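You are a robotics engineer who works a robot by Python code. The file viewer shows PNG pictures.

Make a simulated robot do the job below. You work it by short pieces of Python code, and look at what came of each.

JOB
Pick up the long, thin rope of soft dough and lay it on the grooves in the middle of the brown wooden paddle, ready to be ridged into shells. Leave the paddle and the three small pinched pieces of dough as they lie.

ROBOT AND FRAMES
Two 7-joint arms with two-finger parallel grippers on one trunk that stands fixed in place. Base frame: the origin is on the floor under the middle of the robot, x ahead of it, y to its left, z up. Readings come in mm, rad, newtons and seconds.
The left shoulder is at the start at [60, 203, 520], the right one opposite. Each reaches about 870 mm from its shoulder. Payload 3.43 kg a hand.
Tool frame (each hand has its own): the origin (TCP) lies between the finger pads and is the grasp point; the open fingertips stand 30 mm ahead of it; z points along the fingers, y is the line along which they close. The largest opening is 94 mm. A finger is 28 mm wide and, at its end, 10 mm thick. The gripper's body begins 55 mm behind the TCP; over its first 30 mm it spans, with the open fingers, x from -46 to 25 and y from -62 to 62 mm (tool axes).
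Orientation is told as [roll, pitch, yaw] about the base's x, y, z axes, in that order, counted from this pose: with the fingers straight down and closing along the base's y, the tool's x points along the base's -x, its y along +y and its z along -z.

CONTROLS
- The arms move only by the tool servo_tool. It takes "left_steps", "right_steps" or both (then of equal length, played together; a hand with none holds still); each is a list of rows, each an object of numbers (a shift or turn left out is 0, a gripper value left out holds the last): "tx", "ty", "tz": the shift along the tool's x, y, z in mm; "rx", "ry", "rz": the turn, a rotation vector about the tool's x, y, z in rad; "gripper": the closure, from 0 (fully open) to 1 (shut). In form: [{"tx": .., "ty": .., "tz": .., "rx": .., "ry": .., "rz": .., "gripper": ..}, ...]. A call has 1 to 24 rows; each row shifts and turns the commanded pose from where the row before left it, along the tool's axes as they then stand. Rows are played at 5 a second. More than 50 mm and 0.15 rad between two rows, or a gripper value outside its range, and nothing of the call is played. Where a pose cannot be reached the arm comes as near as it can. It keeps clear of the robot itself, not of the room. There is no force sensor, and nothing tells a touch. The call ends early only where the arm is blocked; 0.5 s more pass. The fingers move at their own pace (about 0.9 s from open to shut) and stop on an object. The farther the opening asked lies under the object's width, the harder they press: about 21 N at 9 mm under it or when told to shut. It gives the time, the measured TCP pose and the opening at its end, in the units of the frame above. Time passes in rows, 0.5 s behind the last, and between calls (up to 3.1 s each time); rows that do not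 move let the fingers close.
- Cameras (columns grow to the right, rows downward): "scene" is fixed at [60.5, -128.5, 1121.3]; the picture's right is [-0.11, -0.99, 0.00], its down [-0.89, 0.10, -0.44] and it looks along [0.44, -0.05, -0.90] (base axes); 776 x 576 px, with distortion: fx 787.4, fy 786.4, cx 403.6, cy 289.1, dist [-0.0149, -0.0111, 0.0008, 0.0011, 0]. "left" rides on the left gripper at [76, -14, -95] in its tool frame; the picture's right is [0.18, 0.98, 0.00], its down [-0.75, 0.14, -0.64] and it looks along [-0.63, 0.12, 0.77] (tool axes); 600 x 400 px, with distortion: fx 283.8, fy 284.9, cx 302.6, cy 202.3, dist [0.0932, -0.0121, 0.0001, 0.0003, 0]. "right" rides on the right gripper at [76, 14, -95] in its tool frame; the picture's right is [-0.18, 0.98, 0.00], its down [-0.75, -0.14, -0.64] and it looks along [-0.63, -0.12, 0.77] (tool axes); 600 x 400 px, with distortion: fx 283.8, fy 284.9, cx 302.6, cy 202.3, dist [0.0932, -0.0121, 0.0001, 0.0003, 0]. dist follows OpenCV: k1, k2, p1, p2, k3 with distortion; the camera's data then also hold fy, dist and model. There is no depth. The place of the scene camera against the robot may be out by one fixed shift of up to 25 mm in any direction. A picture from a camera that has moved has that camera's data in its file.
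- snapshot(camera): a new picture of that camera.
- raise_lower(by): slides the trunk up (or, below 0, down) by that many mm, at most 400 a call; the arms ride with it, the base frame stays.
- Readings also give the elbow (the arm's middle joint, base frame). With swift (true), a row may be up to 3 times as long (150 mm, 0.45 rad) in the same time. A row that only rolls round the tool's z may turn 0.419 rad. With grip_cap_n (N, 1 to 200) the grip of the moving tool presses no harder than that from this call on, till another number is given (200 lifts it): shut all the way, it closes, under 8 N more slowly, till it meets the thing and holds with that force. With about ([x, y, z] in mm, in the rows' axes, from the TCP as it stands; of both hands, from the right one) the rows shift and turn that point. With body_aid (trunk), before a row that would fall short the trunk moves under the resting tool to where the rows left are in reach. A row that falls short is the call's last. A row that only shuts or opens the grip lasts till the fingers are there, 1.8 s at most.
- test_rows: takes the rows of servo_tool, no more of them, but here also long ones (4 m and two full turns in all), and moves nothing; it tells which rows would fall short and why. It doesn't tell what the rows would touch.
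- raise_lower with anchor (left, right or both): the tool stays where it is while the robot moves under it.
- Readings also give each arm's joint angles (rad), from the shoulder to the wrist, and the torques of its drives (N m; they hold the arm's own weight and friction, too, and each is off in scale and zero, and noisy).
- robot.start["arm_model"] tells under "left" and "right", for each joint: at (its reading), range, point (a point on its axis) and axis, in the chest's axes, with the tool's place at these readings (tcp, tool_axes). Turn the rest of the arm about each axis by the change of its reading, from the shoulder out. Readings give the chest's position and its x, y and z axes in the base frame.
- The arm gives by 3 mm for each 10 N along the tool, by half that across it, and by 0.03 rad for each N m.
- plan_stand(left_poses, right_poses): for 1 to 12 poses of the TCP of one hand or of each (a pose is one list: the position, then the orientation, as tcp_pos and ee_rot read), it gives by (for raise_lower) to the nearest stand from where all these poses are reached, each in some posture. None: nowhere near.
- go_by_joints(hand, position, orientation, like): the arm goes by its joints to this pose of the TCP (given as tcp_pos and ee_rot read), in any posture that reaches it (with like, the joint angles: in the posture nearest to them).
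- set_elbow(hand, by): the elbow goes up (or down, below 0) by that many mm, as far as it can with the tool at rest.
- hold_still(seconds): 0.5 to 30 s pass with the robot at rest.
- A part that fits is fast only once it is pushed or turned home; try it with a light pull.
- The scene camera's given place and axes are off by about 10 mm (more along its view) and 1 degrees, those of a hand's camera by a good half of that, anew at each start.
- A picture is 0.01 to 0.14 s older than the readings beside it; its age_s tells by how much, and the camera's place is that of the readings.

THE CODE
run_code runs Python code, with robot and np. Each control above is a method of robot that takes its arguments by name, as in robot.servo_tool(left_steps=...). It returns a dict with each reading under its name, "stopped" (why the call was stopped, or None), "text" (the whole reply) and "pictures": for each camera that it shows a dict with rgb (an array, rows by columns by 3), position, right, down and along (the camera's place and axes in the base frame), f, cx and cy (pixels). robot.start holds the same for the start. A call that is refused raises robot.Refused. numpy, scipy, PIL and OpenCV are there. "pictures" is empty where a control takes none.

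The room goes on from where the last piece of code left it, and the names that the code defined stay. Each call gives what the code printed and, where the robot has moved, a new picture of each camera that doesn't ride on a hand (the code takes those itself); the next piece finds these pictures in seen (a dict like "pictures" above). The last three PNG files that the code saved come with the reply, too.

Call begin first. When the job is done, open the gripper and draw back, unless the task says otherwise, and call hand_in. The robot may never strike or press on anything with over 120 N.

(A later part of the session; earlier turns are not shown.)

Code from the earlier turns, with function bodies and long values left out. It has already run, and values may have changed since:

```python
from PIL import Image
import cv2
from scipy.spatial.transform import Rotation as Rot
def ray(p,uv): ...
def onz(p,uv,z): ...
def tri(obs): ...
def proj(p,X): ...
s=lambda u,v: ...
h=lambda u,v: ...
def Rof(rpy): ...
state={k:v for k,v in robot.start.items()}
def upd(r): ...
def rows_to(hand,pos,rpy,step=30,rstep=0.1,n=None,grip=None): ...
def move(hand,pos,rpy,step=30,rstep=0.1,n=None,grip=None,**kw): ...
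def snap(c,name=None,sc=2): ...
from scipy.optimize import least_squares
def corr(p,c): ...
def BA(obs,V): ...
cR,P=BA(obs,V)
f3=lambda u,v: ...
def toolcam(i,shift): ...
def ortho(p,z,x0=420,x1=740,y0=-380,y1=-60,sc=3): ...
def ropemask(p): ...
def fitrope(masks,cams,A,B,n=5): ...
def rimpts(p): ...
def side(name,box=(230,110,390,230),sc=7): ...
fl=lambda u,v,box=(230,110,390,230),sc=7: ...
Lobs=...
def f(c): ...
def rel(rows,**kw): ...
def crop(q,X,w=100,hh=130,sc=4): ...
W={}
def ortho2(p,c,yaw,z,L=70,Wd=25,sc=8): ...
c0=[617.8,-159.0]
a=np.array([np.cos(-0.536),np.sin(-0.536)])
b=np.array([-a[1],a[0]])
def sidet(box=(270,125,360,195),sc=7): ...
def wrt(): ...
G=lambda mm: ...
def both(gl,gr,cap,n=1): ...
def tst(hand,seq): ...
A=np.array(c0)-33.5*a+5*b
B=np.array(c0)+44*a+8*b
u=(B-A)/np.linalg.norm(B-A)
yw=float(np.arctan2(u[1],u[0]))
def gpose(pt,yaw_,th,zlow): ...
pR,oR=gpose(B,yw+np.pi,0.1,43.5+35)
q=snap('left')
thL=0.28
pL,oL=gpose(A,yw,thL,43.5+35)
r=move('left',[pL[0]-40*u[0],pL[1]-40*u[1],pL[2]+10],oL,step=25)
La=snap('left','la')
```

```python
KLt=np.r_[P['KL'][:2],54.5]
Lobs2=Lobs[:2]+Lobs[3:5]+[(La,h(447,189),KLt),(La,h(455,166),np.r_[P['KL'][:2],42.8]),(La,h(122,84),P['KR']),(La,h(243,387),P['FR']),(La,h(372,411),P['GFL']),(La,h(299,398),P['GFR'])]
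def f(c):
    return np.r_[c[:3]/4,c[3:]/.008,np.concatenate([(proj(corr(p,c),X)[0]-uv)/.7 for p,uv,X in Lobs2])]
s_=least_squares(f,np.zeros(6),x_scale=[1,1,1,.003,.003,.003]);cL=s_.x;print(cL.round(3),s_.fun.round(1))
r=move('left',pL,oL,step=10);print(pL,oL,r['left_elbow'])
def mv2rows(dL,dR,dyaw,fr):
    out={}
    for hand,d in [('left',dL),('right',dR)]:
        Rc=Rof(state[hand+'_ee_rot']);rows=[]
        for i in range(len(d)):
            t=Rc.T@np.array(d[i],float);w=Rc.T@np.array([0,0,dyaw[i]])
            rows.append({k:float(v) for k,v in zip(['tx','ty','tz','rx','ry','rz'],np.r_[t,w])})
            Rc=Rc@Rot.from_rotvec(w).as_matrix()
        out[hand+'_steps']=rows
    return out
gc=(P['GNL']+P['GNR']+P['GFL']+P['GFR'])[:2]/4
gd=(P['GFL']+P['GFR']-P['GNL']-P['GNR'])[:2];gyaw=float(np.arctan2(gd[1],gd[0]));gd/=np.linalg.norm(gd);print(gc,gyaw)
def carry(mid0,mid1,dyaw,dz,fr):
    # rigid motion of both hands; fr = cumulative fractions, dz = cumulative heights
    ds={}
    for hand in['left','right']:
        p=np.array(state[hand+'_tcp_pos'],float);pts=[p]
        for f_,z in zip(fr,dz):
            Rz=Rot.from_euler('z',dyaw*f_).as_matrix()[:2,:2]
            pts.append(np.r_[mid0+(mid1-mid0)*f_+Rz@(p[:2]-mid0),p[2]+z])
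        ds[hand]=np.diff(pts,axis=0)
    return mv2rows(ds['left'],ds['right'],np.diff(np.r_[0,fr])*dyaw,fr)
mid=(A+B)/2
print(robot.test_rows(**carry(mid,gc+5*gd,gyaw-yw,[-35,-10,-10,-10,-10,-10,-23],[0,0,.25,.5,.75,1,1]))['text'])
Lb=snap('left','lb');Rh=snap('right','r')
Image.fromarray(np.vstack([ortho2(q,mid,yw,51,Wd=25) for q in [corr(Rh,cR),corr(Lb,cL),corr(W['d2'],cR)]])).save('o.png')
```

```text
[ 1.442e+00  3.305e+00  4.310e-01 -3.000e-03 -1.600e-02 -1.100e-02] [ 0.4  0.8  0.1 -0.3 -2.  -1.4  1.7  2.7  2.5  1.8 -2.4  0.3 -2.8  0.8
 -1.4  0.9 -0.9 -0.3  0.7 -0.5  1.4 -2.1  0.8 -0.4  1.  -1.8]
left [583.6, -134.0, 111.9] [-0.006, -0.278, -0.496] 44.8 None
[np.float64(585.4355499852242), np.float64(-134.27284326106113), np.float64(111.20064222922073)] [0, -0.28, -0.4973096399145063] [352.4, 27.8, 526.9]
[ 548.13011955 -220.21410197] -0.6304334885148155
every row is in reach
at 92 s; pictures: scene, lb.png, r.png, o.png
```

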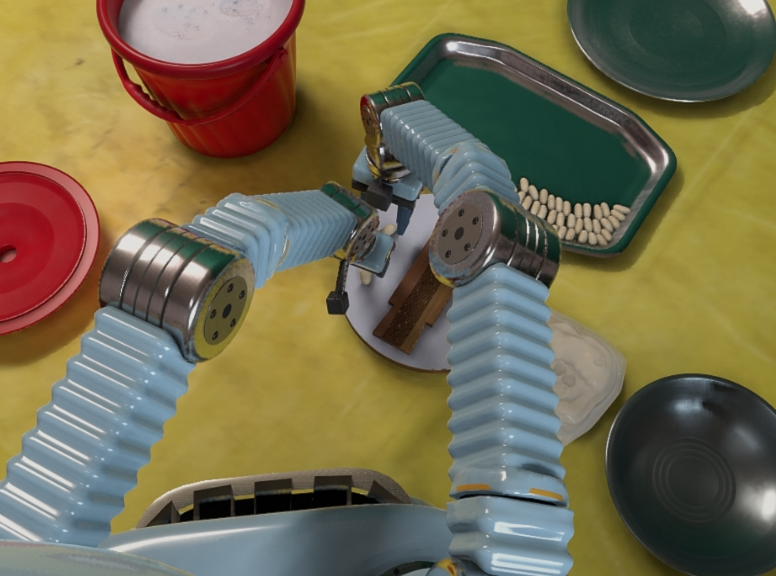

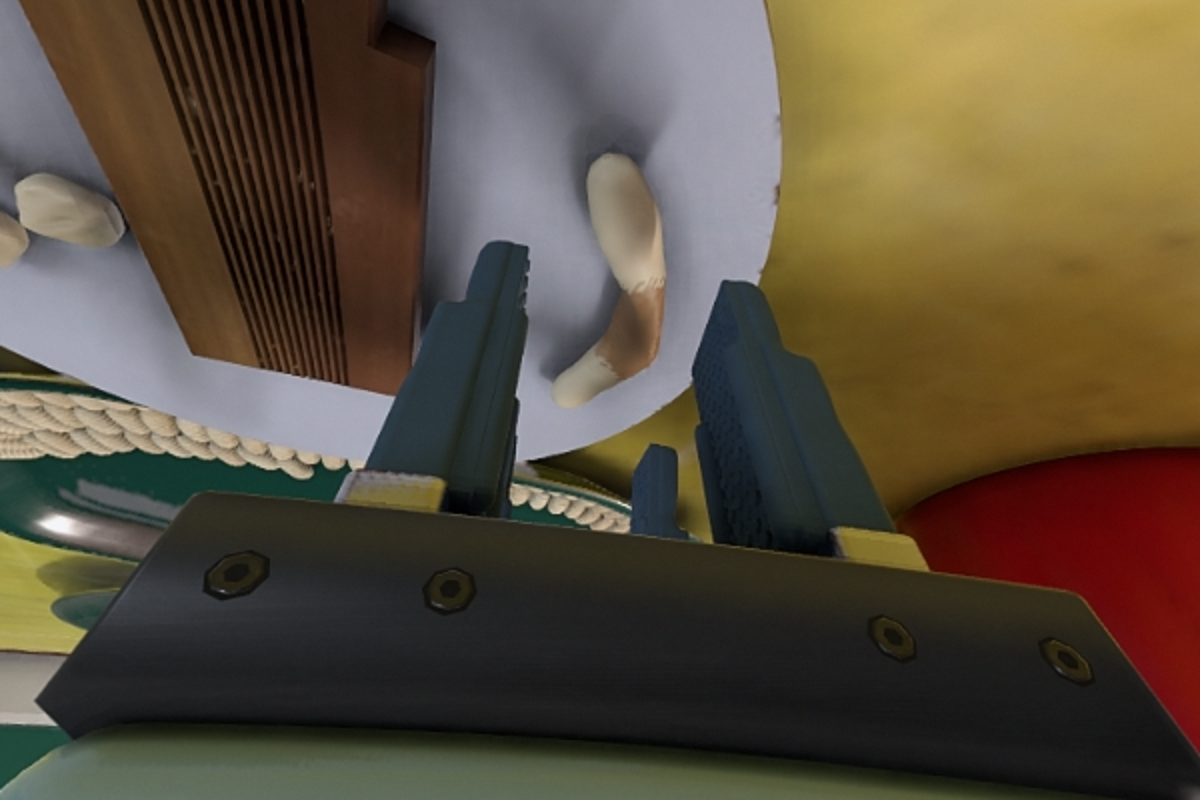

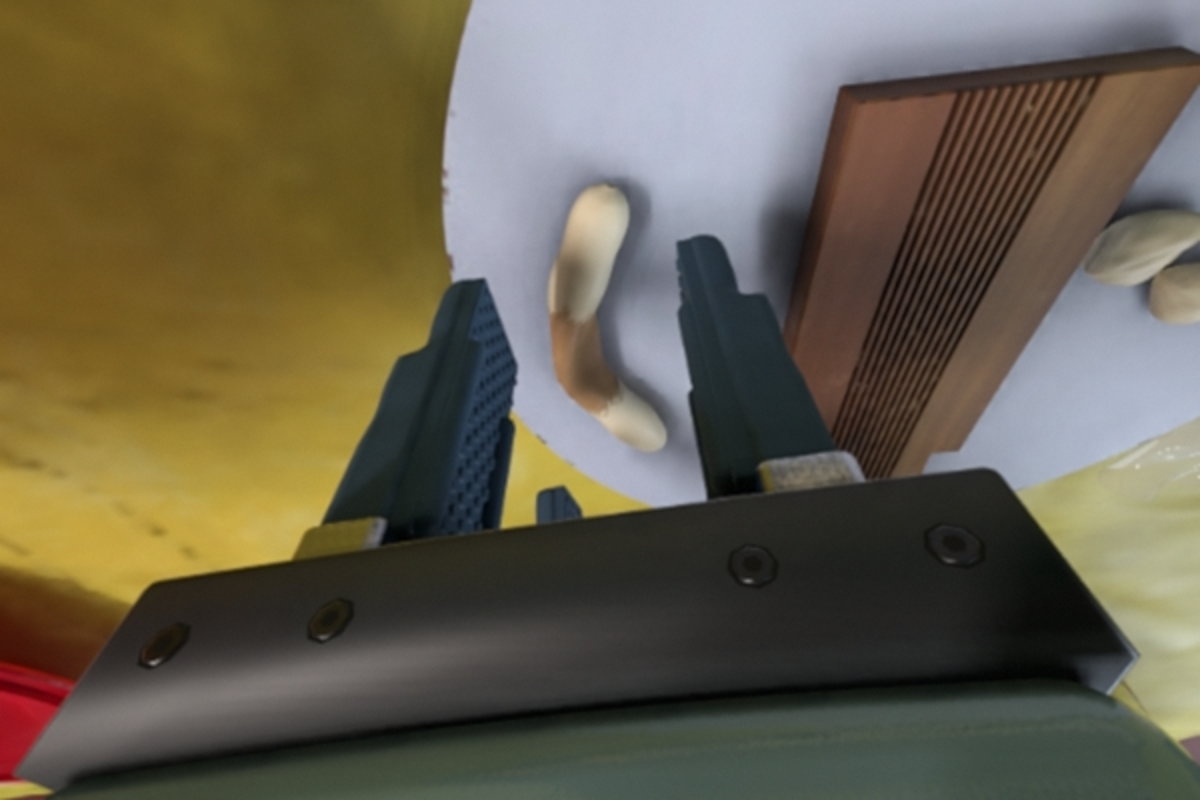

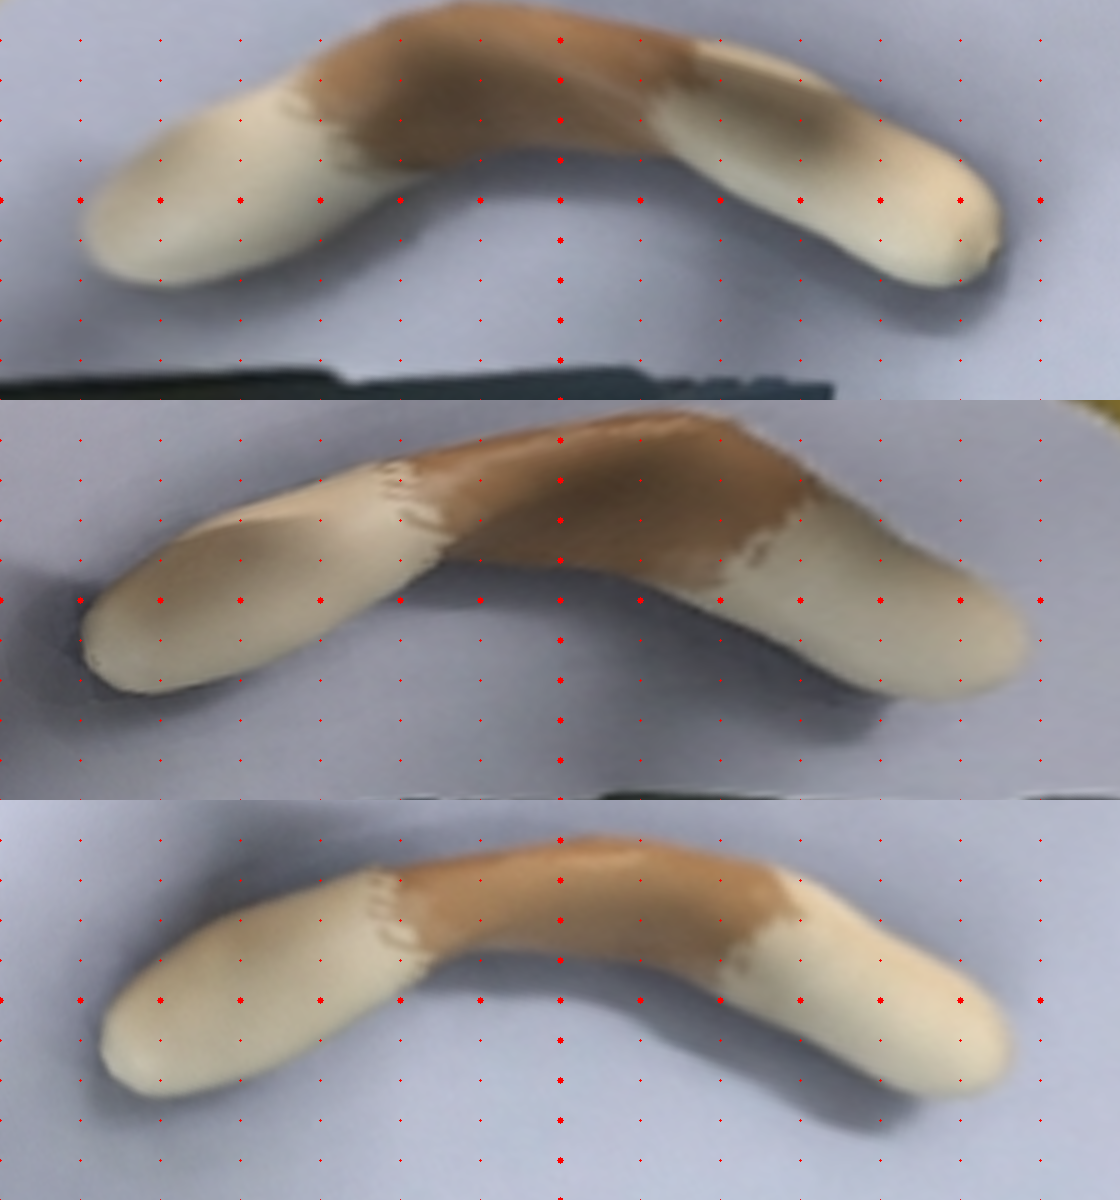

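```python
def go2(rows,**kw):
    r=upd(robot.servo_tool(**rows,**kw))
    l=np.array(r['left_tcp_pos']);q=np.array(r['right_tcp_pos'])
    print('t',r['t'],'L',r['left_tcp_pos'],r['left_ee_rot'],r['left_opening'],'| R',r['right_tcp_pos'],r['right_ee_rot'],r['right_opening'],'| sep',np.linalg.norm(l-q).round(1),r['stopped'],r['chest position'][2]);return r
tgt=gc+5*gd
fr=[.08,.25,.5,.75,.92,1]
print(np.linalg.norm(np.array(state['left_tcp_pos'])-state['right_tcp_pos']))
r=go2(carry(mid,tgt,gyaw-yw,[1,2,3,4,5,5],fr));print(r['left_elbow'],r['right_elbow'])
Sx=snap('scene','s',1);Lc=snap('left');Rk=snap('right')
Image.fromarray(np.hstack([Lc['rgb'],Rk['rgb']])).resize((1800,600),Image.BICUBIC).save('t.png')
r=go2(carry(tgt,mid,yw-gyaw,[0,-1,-2,-3,-4,-5],fr))
```

```text
87.80096810400215
t 94.6 L [514.0, -195.6, 114.4] [0.003, -0.284, -0.629] 44.8 | R [586.2, -246.8, 116.1] [-0.003, -0.098, 2.51] 44.7 | sep 88.5 None 464.8
[314.7, -16.3, 545.9] [374.1, -336.4, 527.4]
t 96.1 L [584.2, -134.1, 111.1] [-0.006, -0.281, -0.496] 44.8 | R [661.9, -174.4, 110.7] [-0.003, -0.096, 2.64] 44.7 | sep 87.5 None 464.8
at 96 s; pictures: scene, s.png, t.png
```

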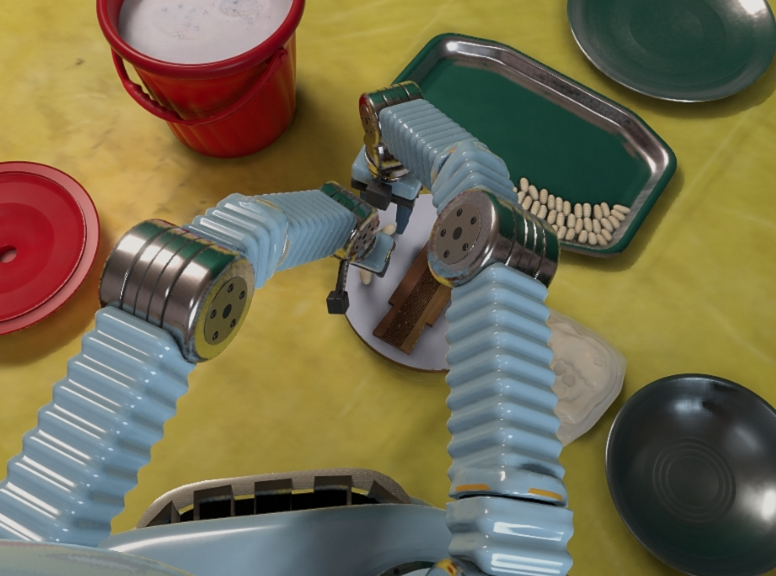

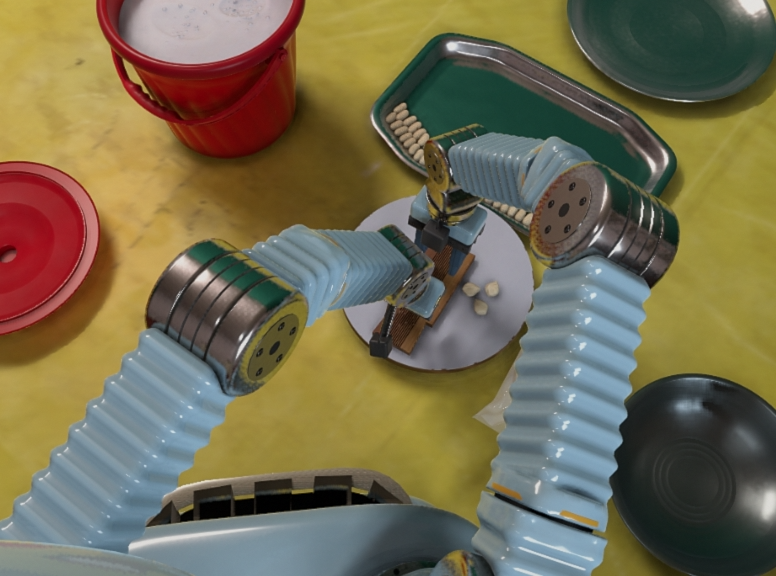

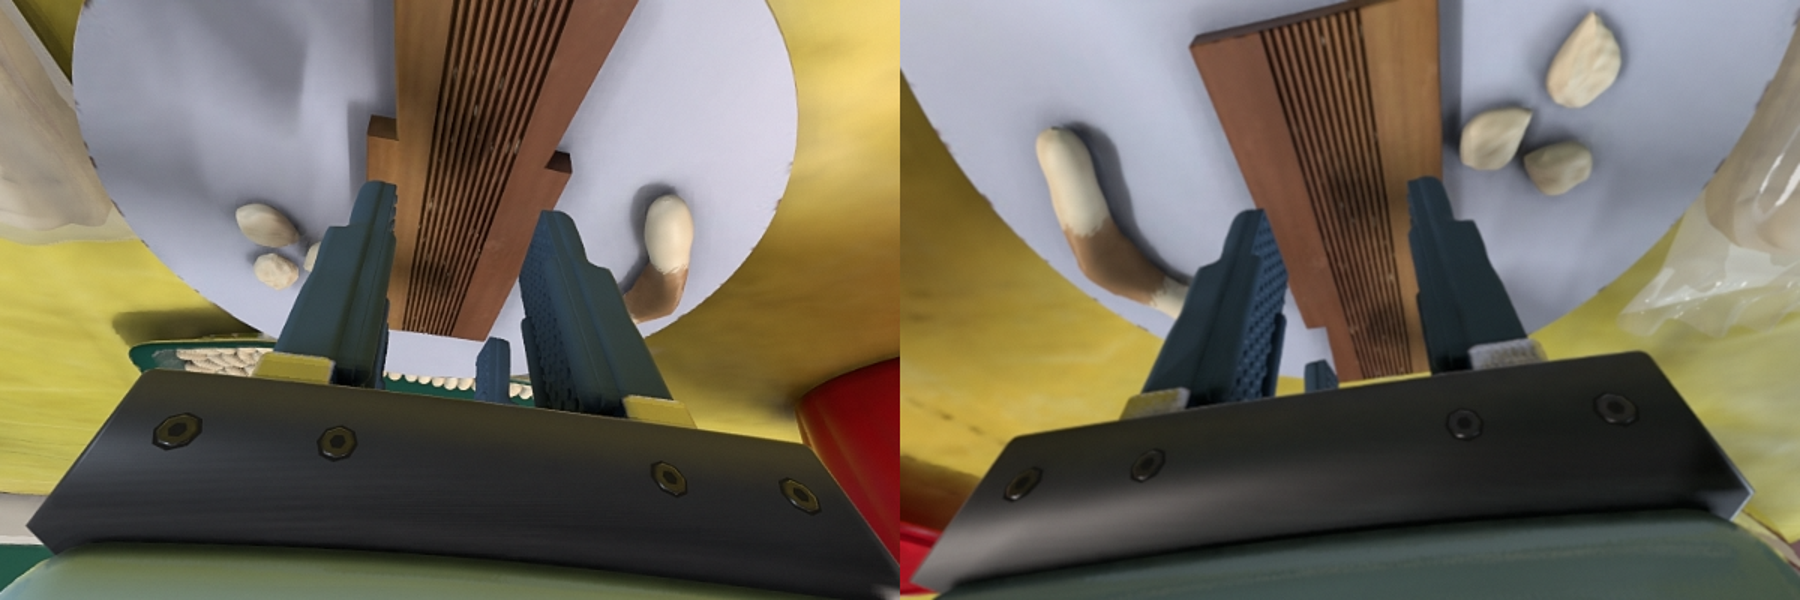

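```python
def dual(name,sc=3.6):
    ql=snap('left');qr=snap('right')
    im=np.hstack([cv2.resize(q['rgb'][40:290,x0:x0+220],None,fx=sc,fy=sc,interpolation=cv2.INTER_CUBIC) for q,x0 in [(ql,200),(qr,185)]])
    if name:Image.fromarray(im).save(name+'.png')
    return ql,qr,im
def vert(dl,dr,n):
    return mv2rows([np.array(dl)/n]*n,[np.array(dr)/n]*n,[0]*n,None)
v=np.array([-u[1],u[0]])
r=go2(vert(np.r_[1.0*u+1*v,-29],np.r_[1*v,-30],5))
print(r['left_joint torques'],r['right_joint torques'])
ql,qr,_=dual('t')
```

```text
t 97.5 L [586.5, -134.4, 81.4] [-0.003, -0.281, -0.498] 44.8 | R [663.6, -173.8, 80.1] [-0.003, -0.096, 2.64] 44.7 | sep 86.6 None 464.9
[-6.34, -20.11, 0.74, -5.69, -0.17, -0.57, 0.09] [-7.75, -18.17, 3.89, -5.39, -0.08, 0.19, 0.17]
at 98 s; pictures: scene, t.png
```

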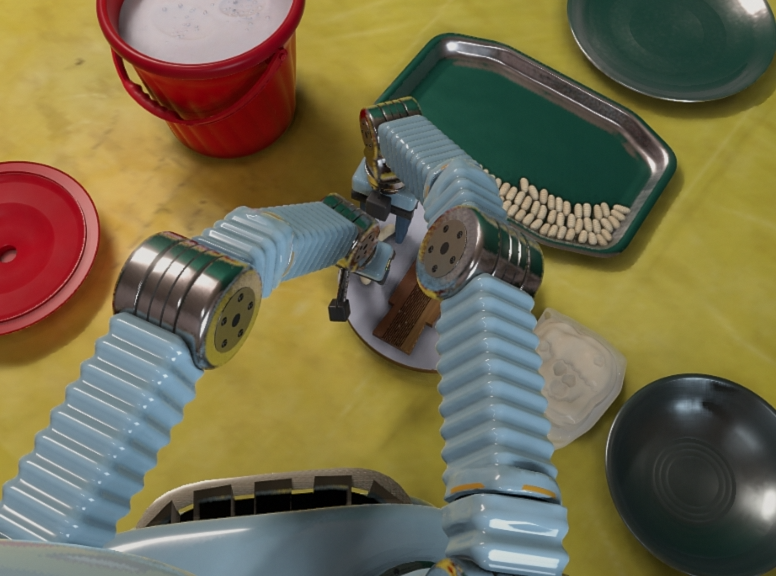

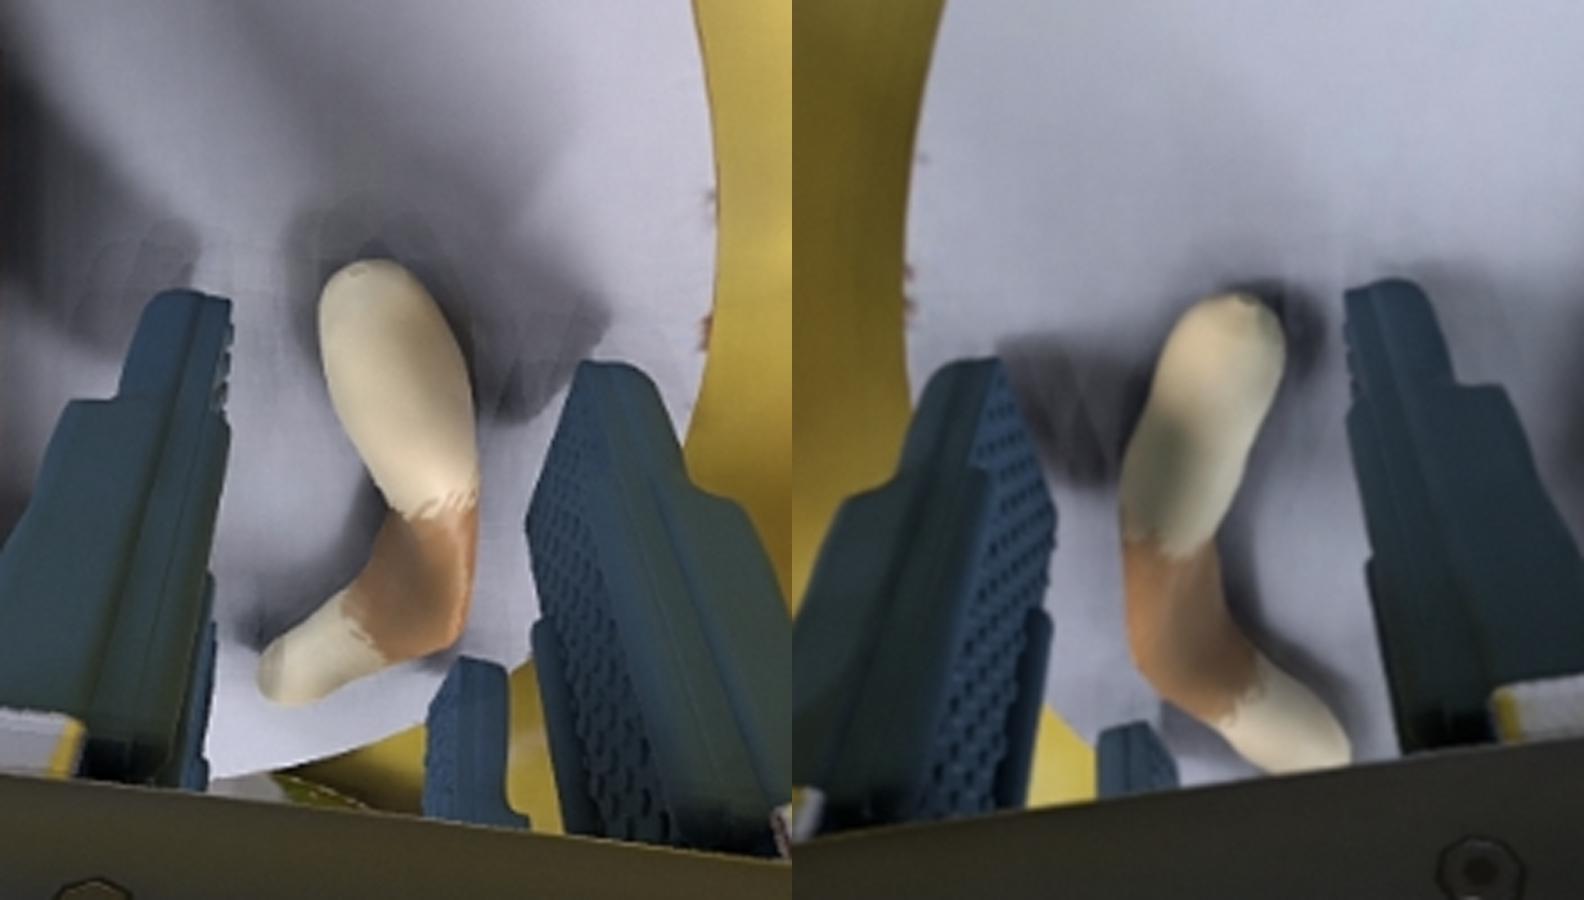

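```python
r=go2(vert(np.r_[0,0,-5],np.r_[-1.5*u,-5],3))
print(r['left_joint torques'],r['right_joint torques'])
_,_,i1=dual(None,3)
def grip2(gl,gr,cap,n=1):
    return go2(dict(left_steps=[{'gripper':G(gl)}]+[{}]*n,right_steps=[{'gripper':G(gr)}]+[{}]*n),grip_cap_n=cap)
grip2(33,33,1.5);r=grip2(26,26,1.5)
_,_,i2=dual(None,3)
Image.fromarray(np.vstack([i1,i2])).save('t.png')
```

```text
t 98.5 L [586.0, -133.5, 76.0] [-0.003, -0.281, -0.498] 44.8 | R [662.2, -172.8, 74.9] [-0.003, -0.095, 2.64] 44.7 | sep 85.7 None 464.8
[-6.69, -20.14, 0.46, -6.34, -0.15, -0.5, 0.04] [-8.5, -18.09, 3.68, -5.82, -0.03, 0.24, 0.2]
t 100.6 L [585.8, -133.4, 76.3] [-0.001, -0.282, -0.499] 32.8 | R [662.3, -172.7, 74.7] [-0.001, -0.101, 2.641] 32.5 | sep 86.0 None 464.8
t 101.4 L [585.7, -133.3, 76.3] [-0.002, -0.287, -0.499] 25.6 | R [662.2, -172.5, 74.7] [-0.001, -0.099, 2.641] 26.2 | sep 86.0 None 464.8
at 101 s; pictures: scene, t.png
```

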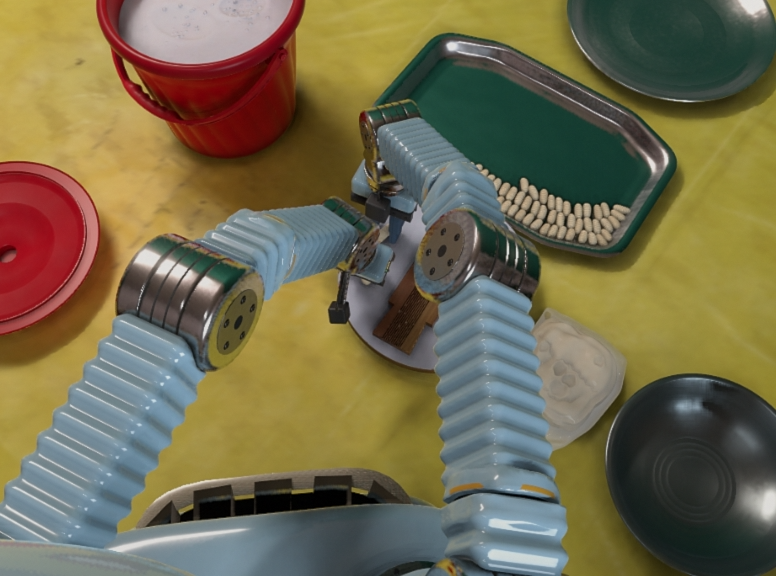

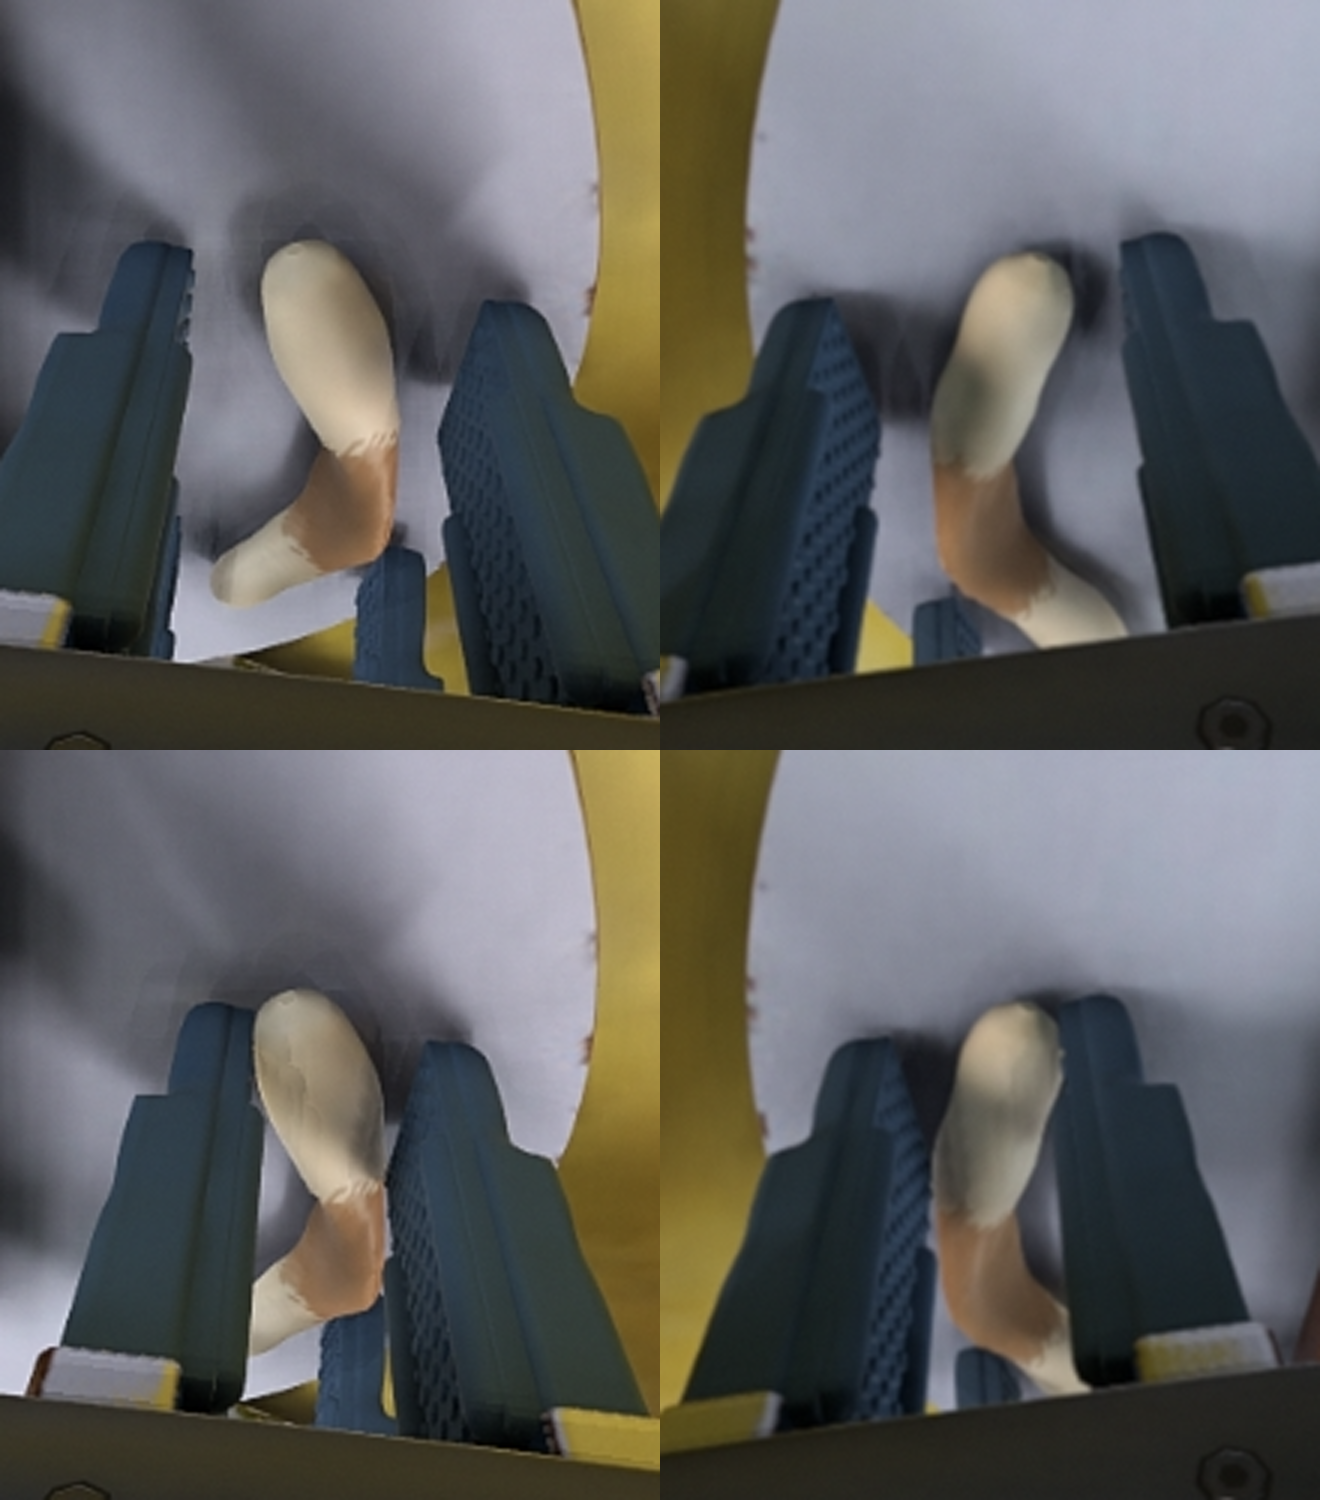

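```python
r=grip2(22,22,1.5)
_,_,i1=dual(None,3)
r=grip2(18.5,18.5,1.5)
_,_,i2=dual(None,3)
Image.fromarray(np.vstack([i1,i2])).save('t.png')
```

```text
t 102.0 L [585.7, -133.2, 75.9] [-0.002, -0.286, -0.498] 21.8 | R [662.4, -172.4, 75.7] [0.0, -0.097, 2.641] 21.9 | sep 86.1 None 464.9
t 102.6 L [585.8, -133.0, 76.4] [-0.005, -0.28, -0.498] 17.9 | R [662.3, -172.3, 76.2] [0.0, -0.097, 2.641] 17.9 | sep 86.0 None 464.8
at 103 s; pictures: scene, t.png
```

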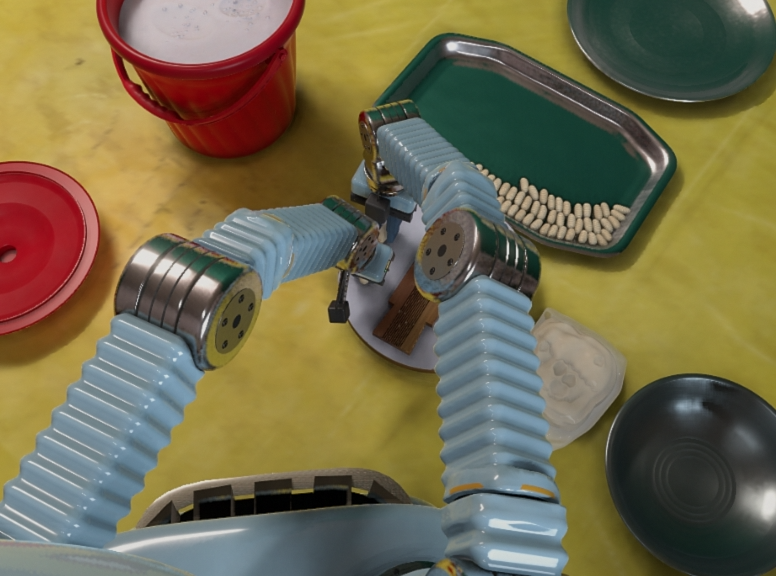

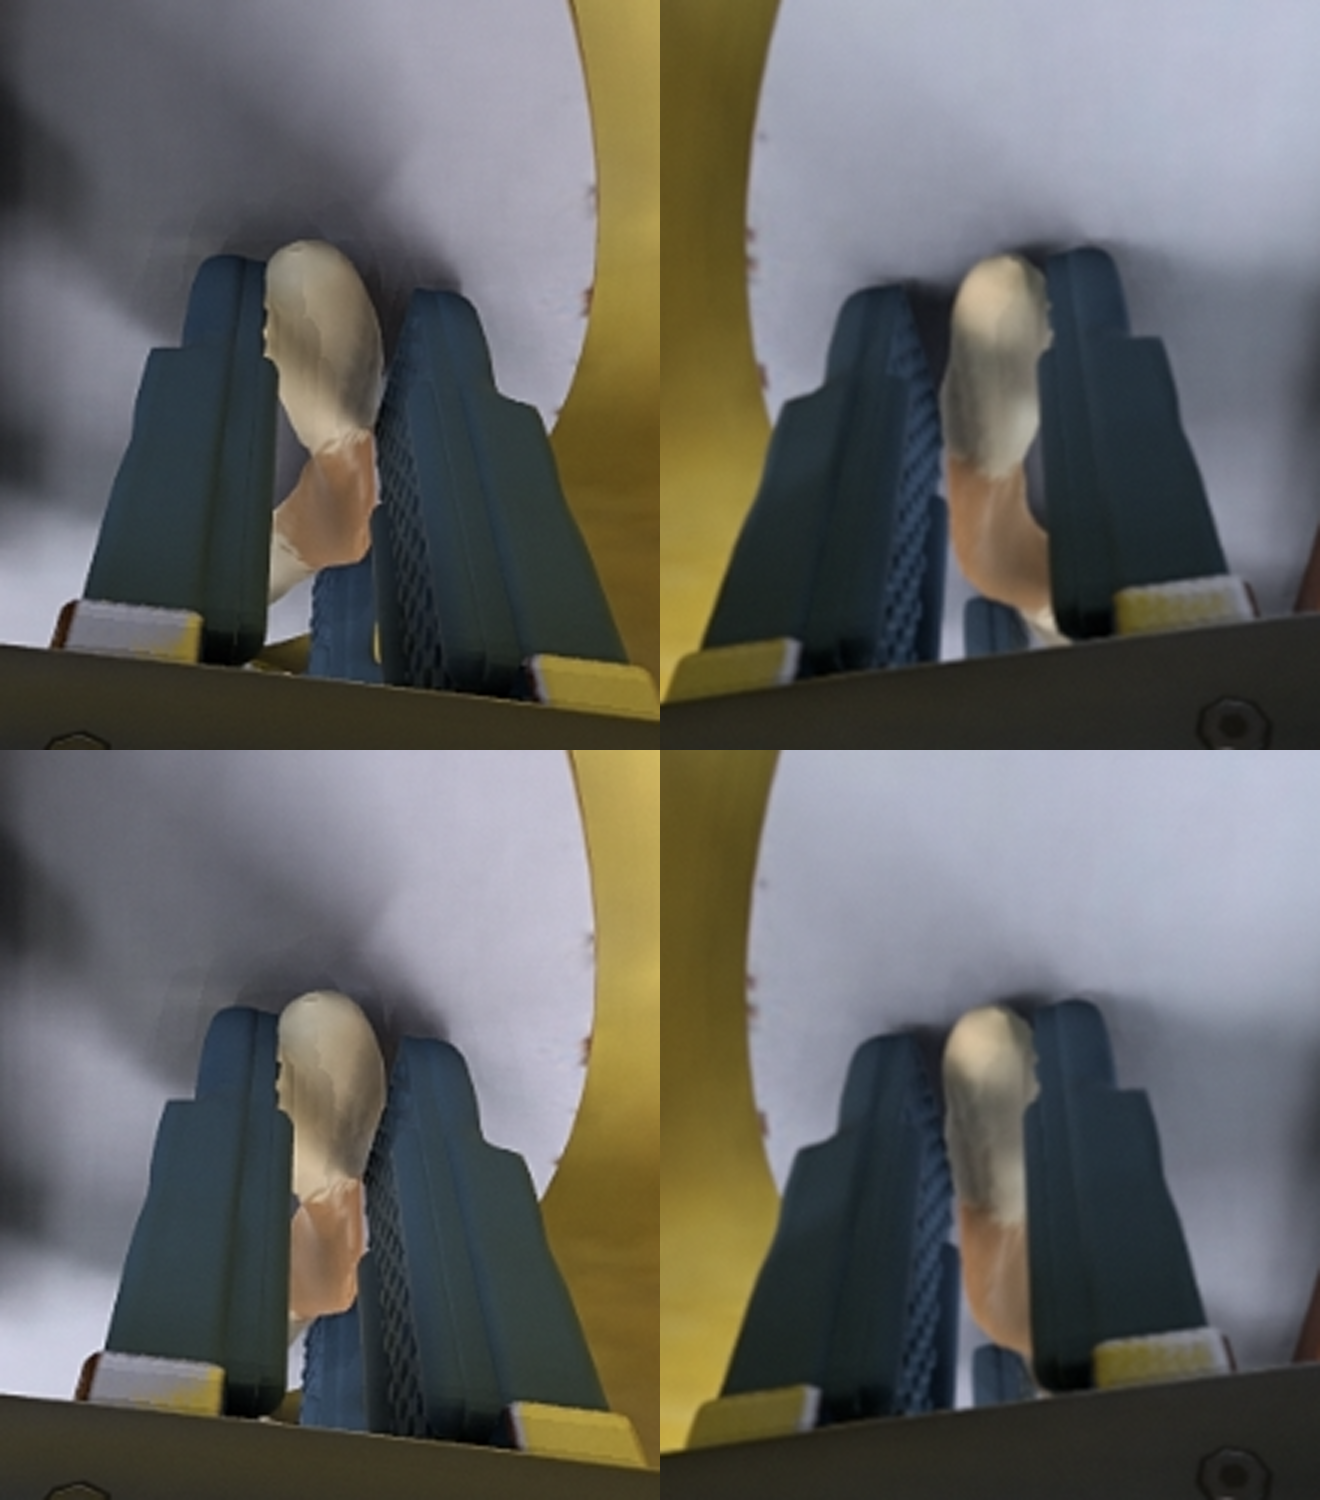

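```python
r=go2(vert(np.r_[-1.5*u,-0.3],np.r_[1.5*u,-1.2],2))
r=grip2(13,13,1.5)
ql0,qr0,i1=dual('t',3.6)
def tipv(q,x0,x1):
    im=q['rgb'].astype(float)[60:200,x0:x1]
    m=((im[...,0]-im[...,2])>12)&(im[...,0]>110)
    rows=np.where(m.sum(1)>=4)[0]
    return 60+rows[0] if len(rows) else None
print(tipv(ql0,290,335),tipv(qr0,275,315))
```

```text
t 103.5 L [585.9, -134.1, 76.1] [-0.005, -0.28, -0.498] 18.2 | R [663.0, -173.5, 74.3] [0.0, -0.097, 2.641] 17.9 | sep 86.6 None 464.9
t 104.3 L [585.8, -134.3, 76.0] [0.002, -0.277, -0.5] 14.5 | R [664.4, -174.2, 73.7] [-0.008, -0.097, 2.641] 12.4 | sep 88.2 None 464.9
122 127
at 104 s; pictures: scene, t.png
```

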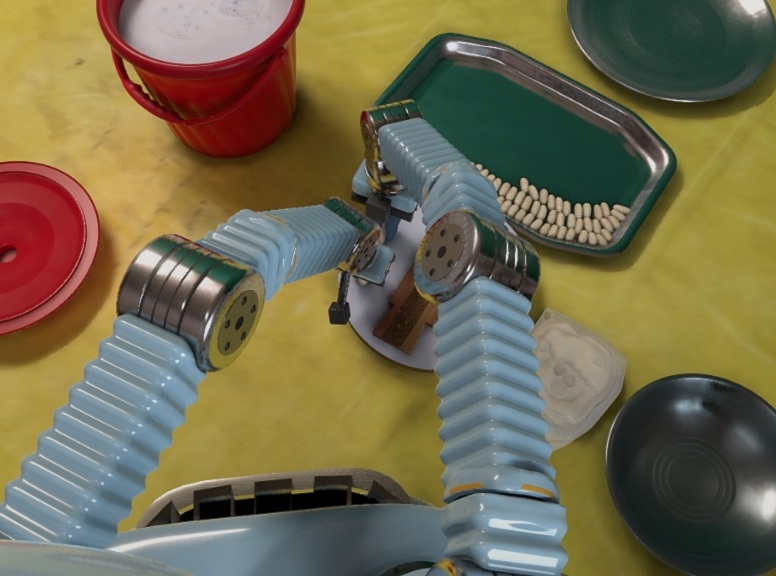

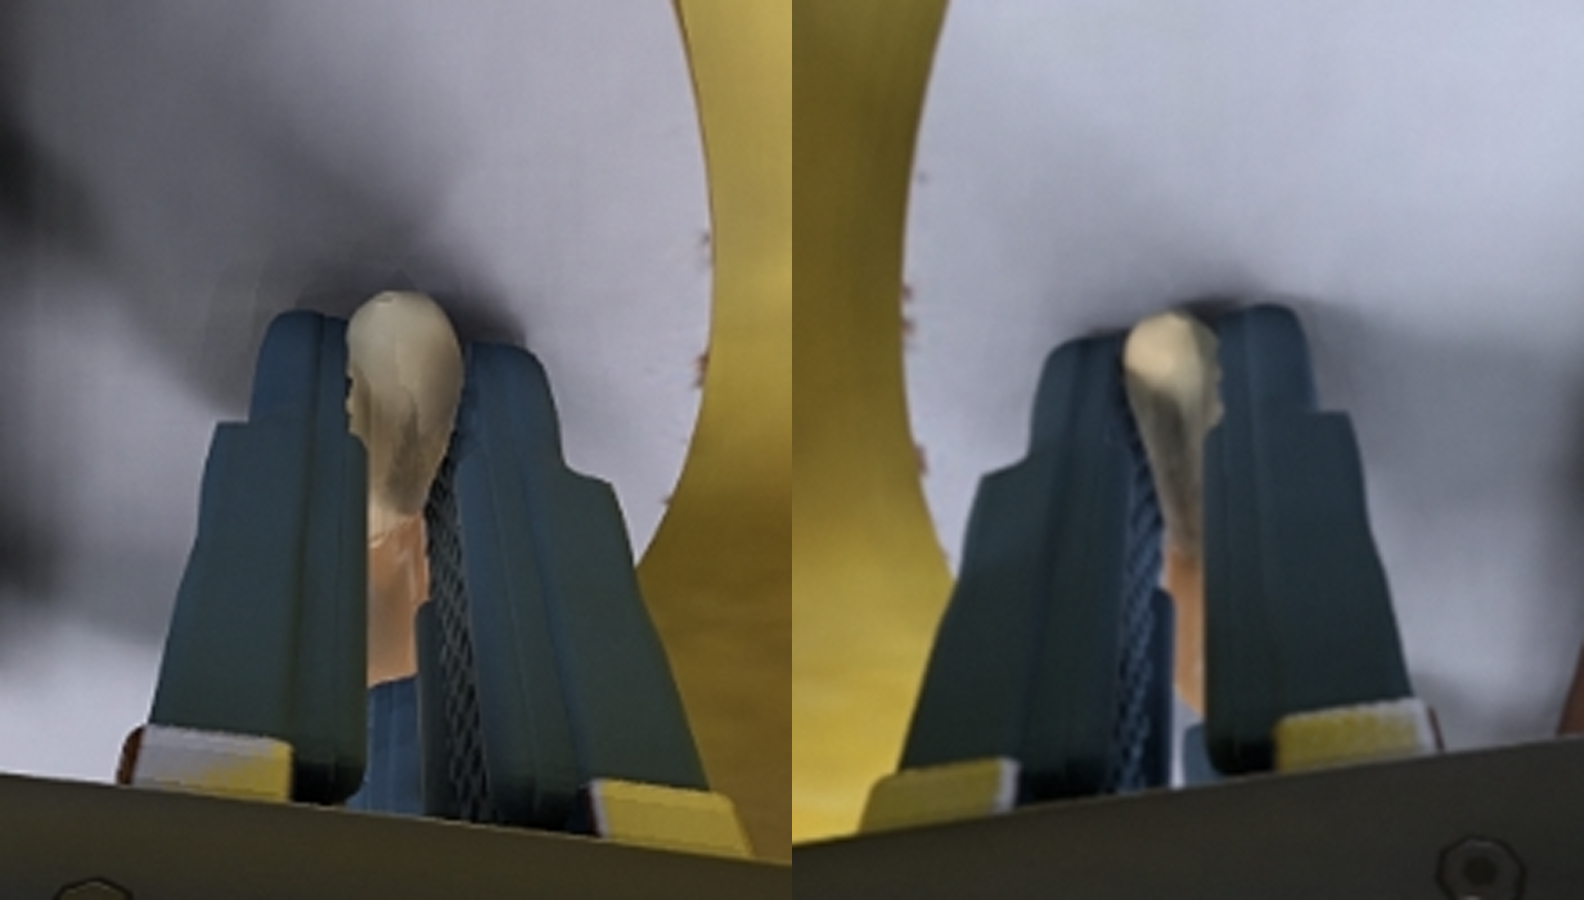

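```python
def pad(hand): return np.array(state[hand+'_tcp_pos'])+24*Rof(state[hand+'_ee_rot'])[:,2]
z0={hd:state[hd+'_tcp_pos'][2] for hd in['left','right']}
ims=[];ok=True
def chk():
    ql,qr,im=dual(None,2.4);ims.append(im)
    t=(tipv(ql,290,335),tipv(qr,275,315));print('tip rows',t)
    return None not in t and t[0]>=122-4 and t[1]>=127-4
up=lambda zs:mv2rows([[0,0,z] for z in zs],[[0,0,z] for z in zs],[0]*len(zs),None)
go2(up([2,3,4]));ok=chk()
if ok:
    go2(up([4,5,5]));ok=chk()
if ok:
    pl,pr=pad('left'),pad('right');m0=(pl+pr)[:2]/2;hd_=np.arctan2(*(pr-pl)[[1,0]]);print(m0,hd_)
    gn=np.array([-gd[1],gd[0]])
    go2(carry(m0,gc+4*gd-1.0*gn,gyaw-hd_,[1,2,2,2,1,-2,-6,-8.5],[.07,.23,.48,.73,.92,1,1,1]));chk()
print(ok)
while len(ims)<4:ims.append(ims[0]*0)
Image.fromarray(np.vstack([np.hstack(ims[:2]),np.hstack(ims[2:])])).save('t.png')
```

```text
t 105.8 L [586.2, -132.3, 83.6] [0.001, -0.282, -0.499] 13.3 | R [663.0, -175.2, 83.1] [-0.005, -0.097, 2.642] 12.7 | sep 88.0 None 464.8
tip rows (np.int64(107), np.int64(127))
False
at 106 s; pictures: scene
```

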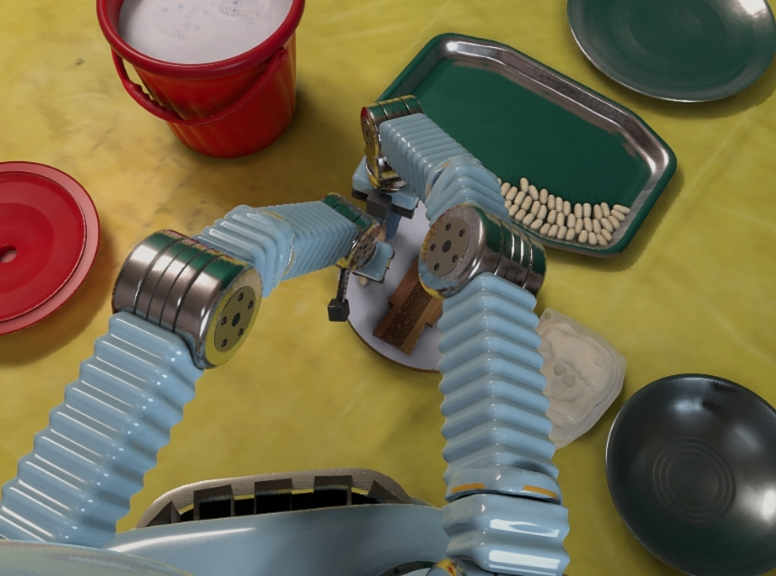

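```python
Image.fromarray(ims[0]).save('u1.png')
ql,qr,im=dual('u2',3.6);print(tipv(ql,290,335),tipv(qr,275,315))
```

```text
107 127
at 106 s; pictures: u1.png, u2.png
```

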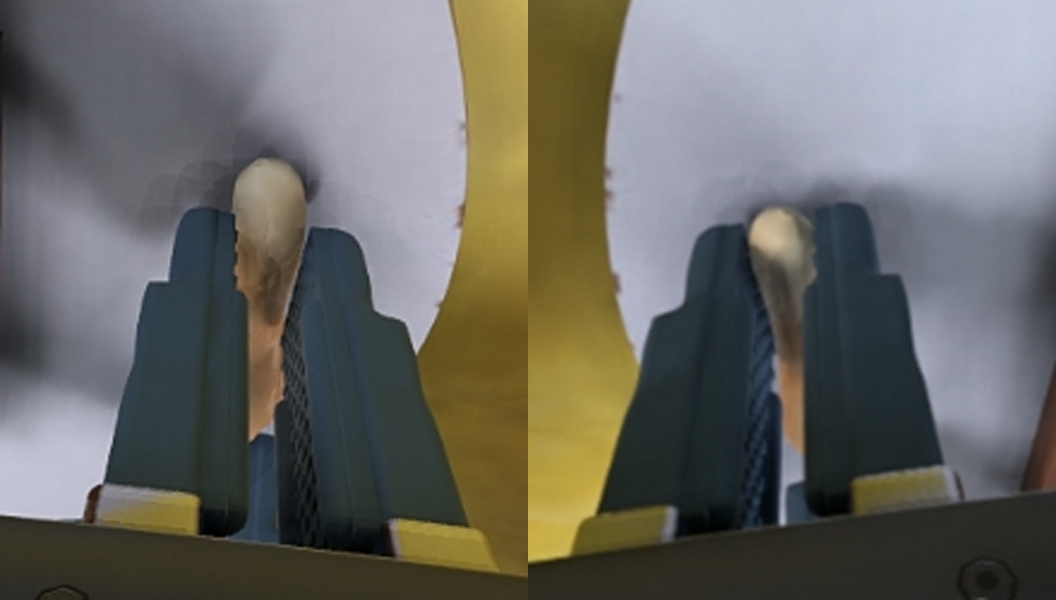

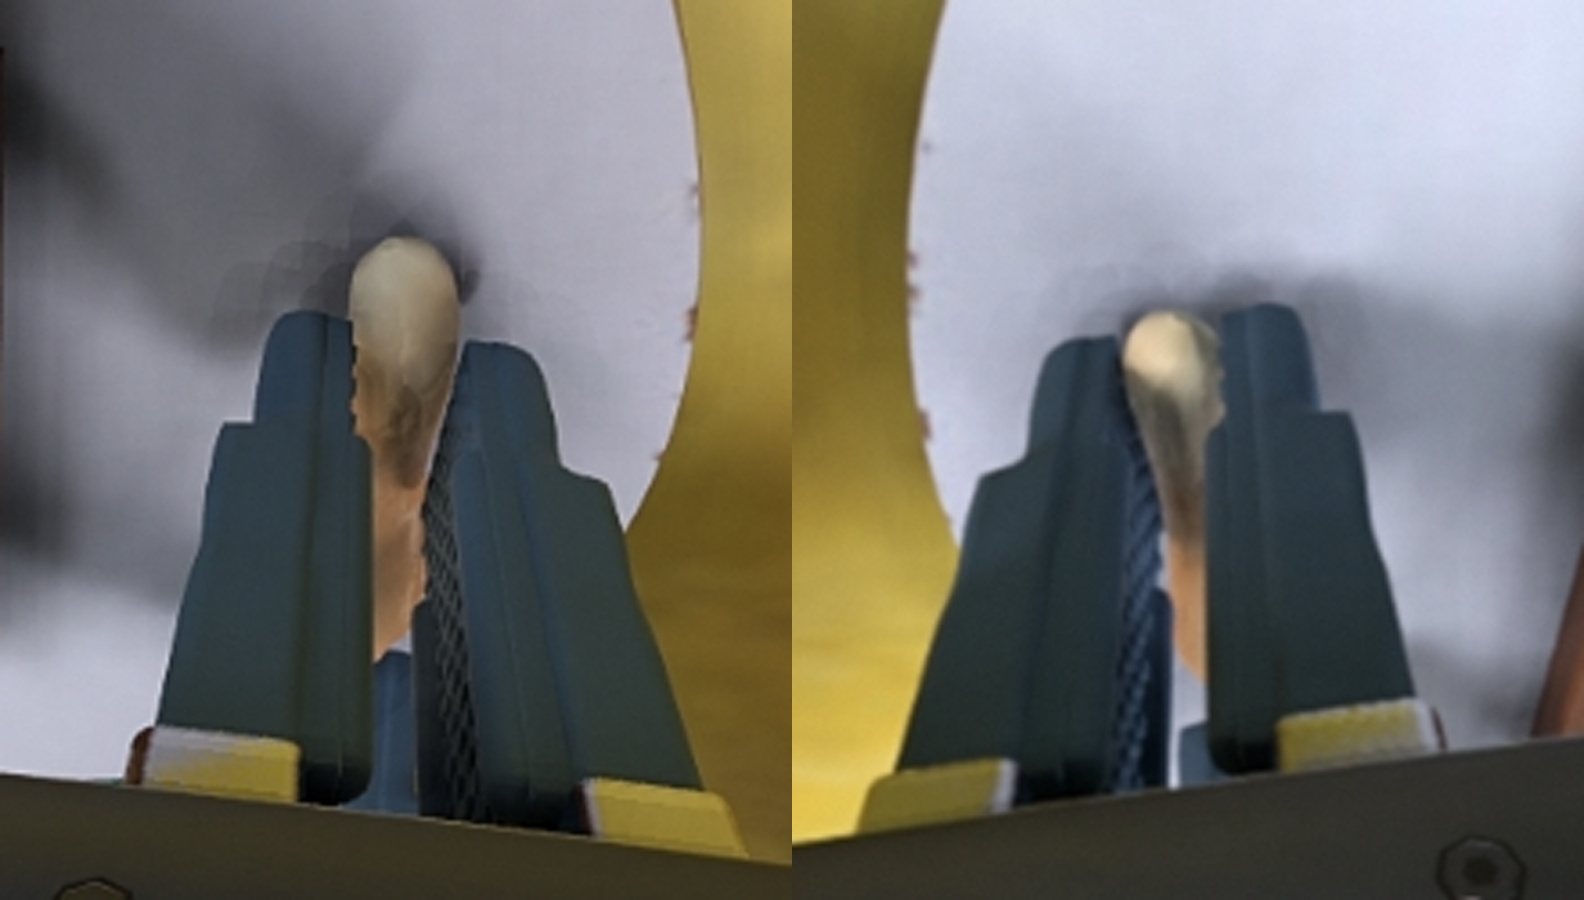

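```python
rows=mv2rows([[0,0,0]]*3,[[0,0,-3],[0,0,-3],[0,0,-2.5]],[0]*3,None);rows['left_steps'][0]['gripper']=G(20)
go2(rows)
r=go2(dict(left_steps=[{'gripper':G(45)},{}]))
ql,qr,im=dual('u1',3.6)
Image.fromarray(cv2.resize(qr['rgb'][190:290,230:350],None,fx=8,fy=8,interpolation=cv2.INTER_CUBIC)).save('u2.png')
A2=pad('left')[:2];print(A2,pad('right'))
for th in [0.2,0.16,0.12,0.08,0.04]:
    p_,o_=gpose(A2,yw,th,44)
    print(th,np.round(p_,1),robot.test_rows(left_steps=rows_to('left',p_,o_))['text'])
```

```text
t 106.9 L [583.6, -134.9, 84.2] [0.001, -0.282, -0.499] 20.6 | R [661.6, -173.4, 74.4] [-0.007, -0.099, 2.641] 12.8 | sep 87.5 None 464.9
t 107.9 L [583.5, -134.7, 84.2] [0.0, -0.284, -0.499] 45.2 | R [661.6, -173.4, 74.3] [-0.006, -0.099, 2.642] 12.7 | sep 87.7 None 464.8
[ 589.40473876 -137.91811068] [ 659.58682801 -172.13721405   50.41794586]
0.2 [ 585.2 -135.6   76.2] every row is in reach
0.16 [ 586.1 -136.1   75.8] every row is in reach
0.12 [ 587.  -136.6   75.5] every row is in reach
0.08 [ 587.8 -137.1   75. ] every row is in reach
0.04 [ 588.6 -137.5   74.5] every row is in reach
at 108 s; pictures: scene, u1.png, u2.png
```

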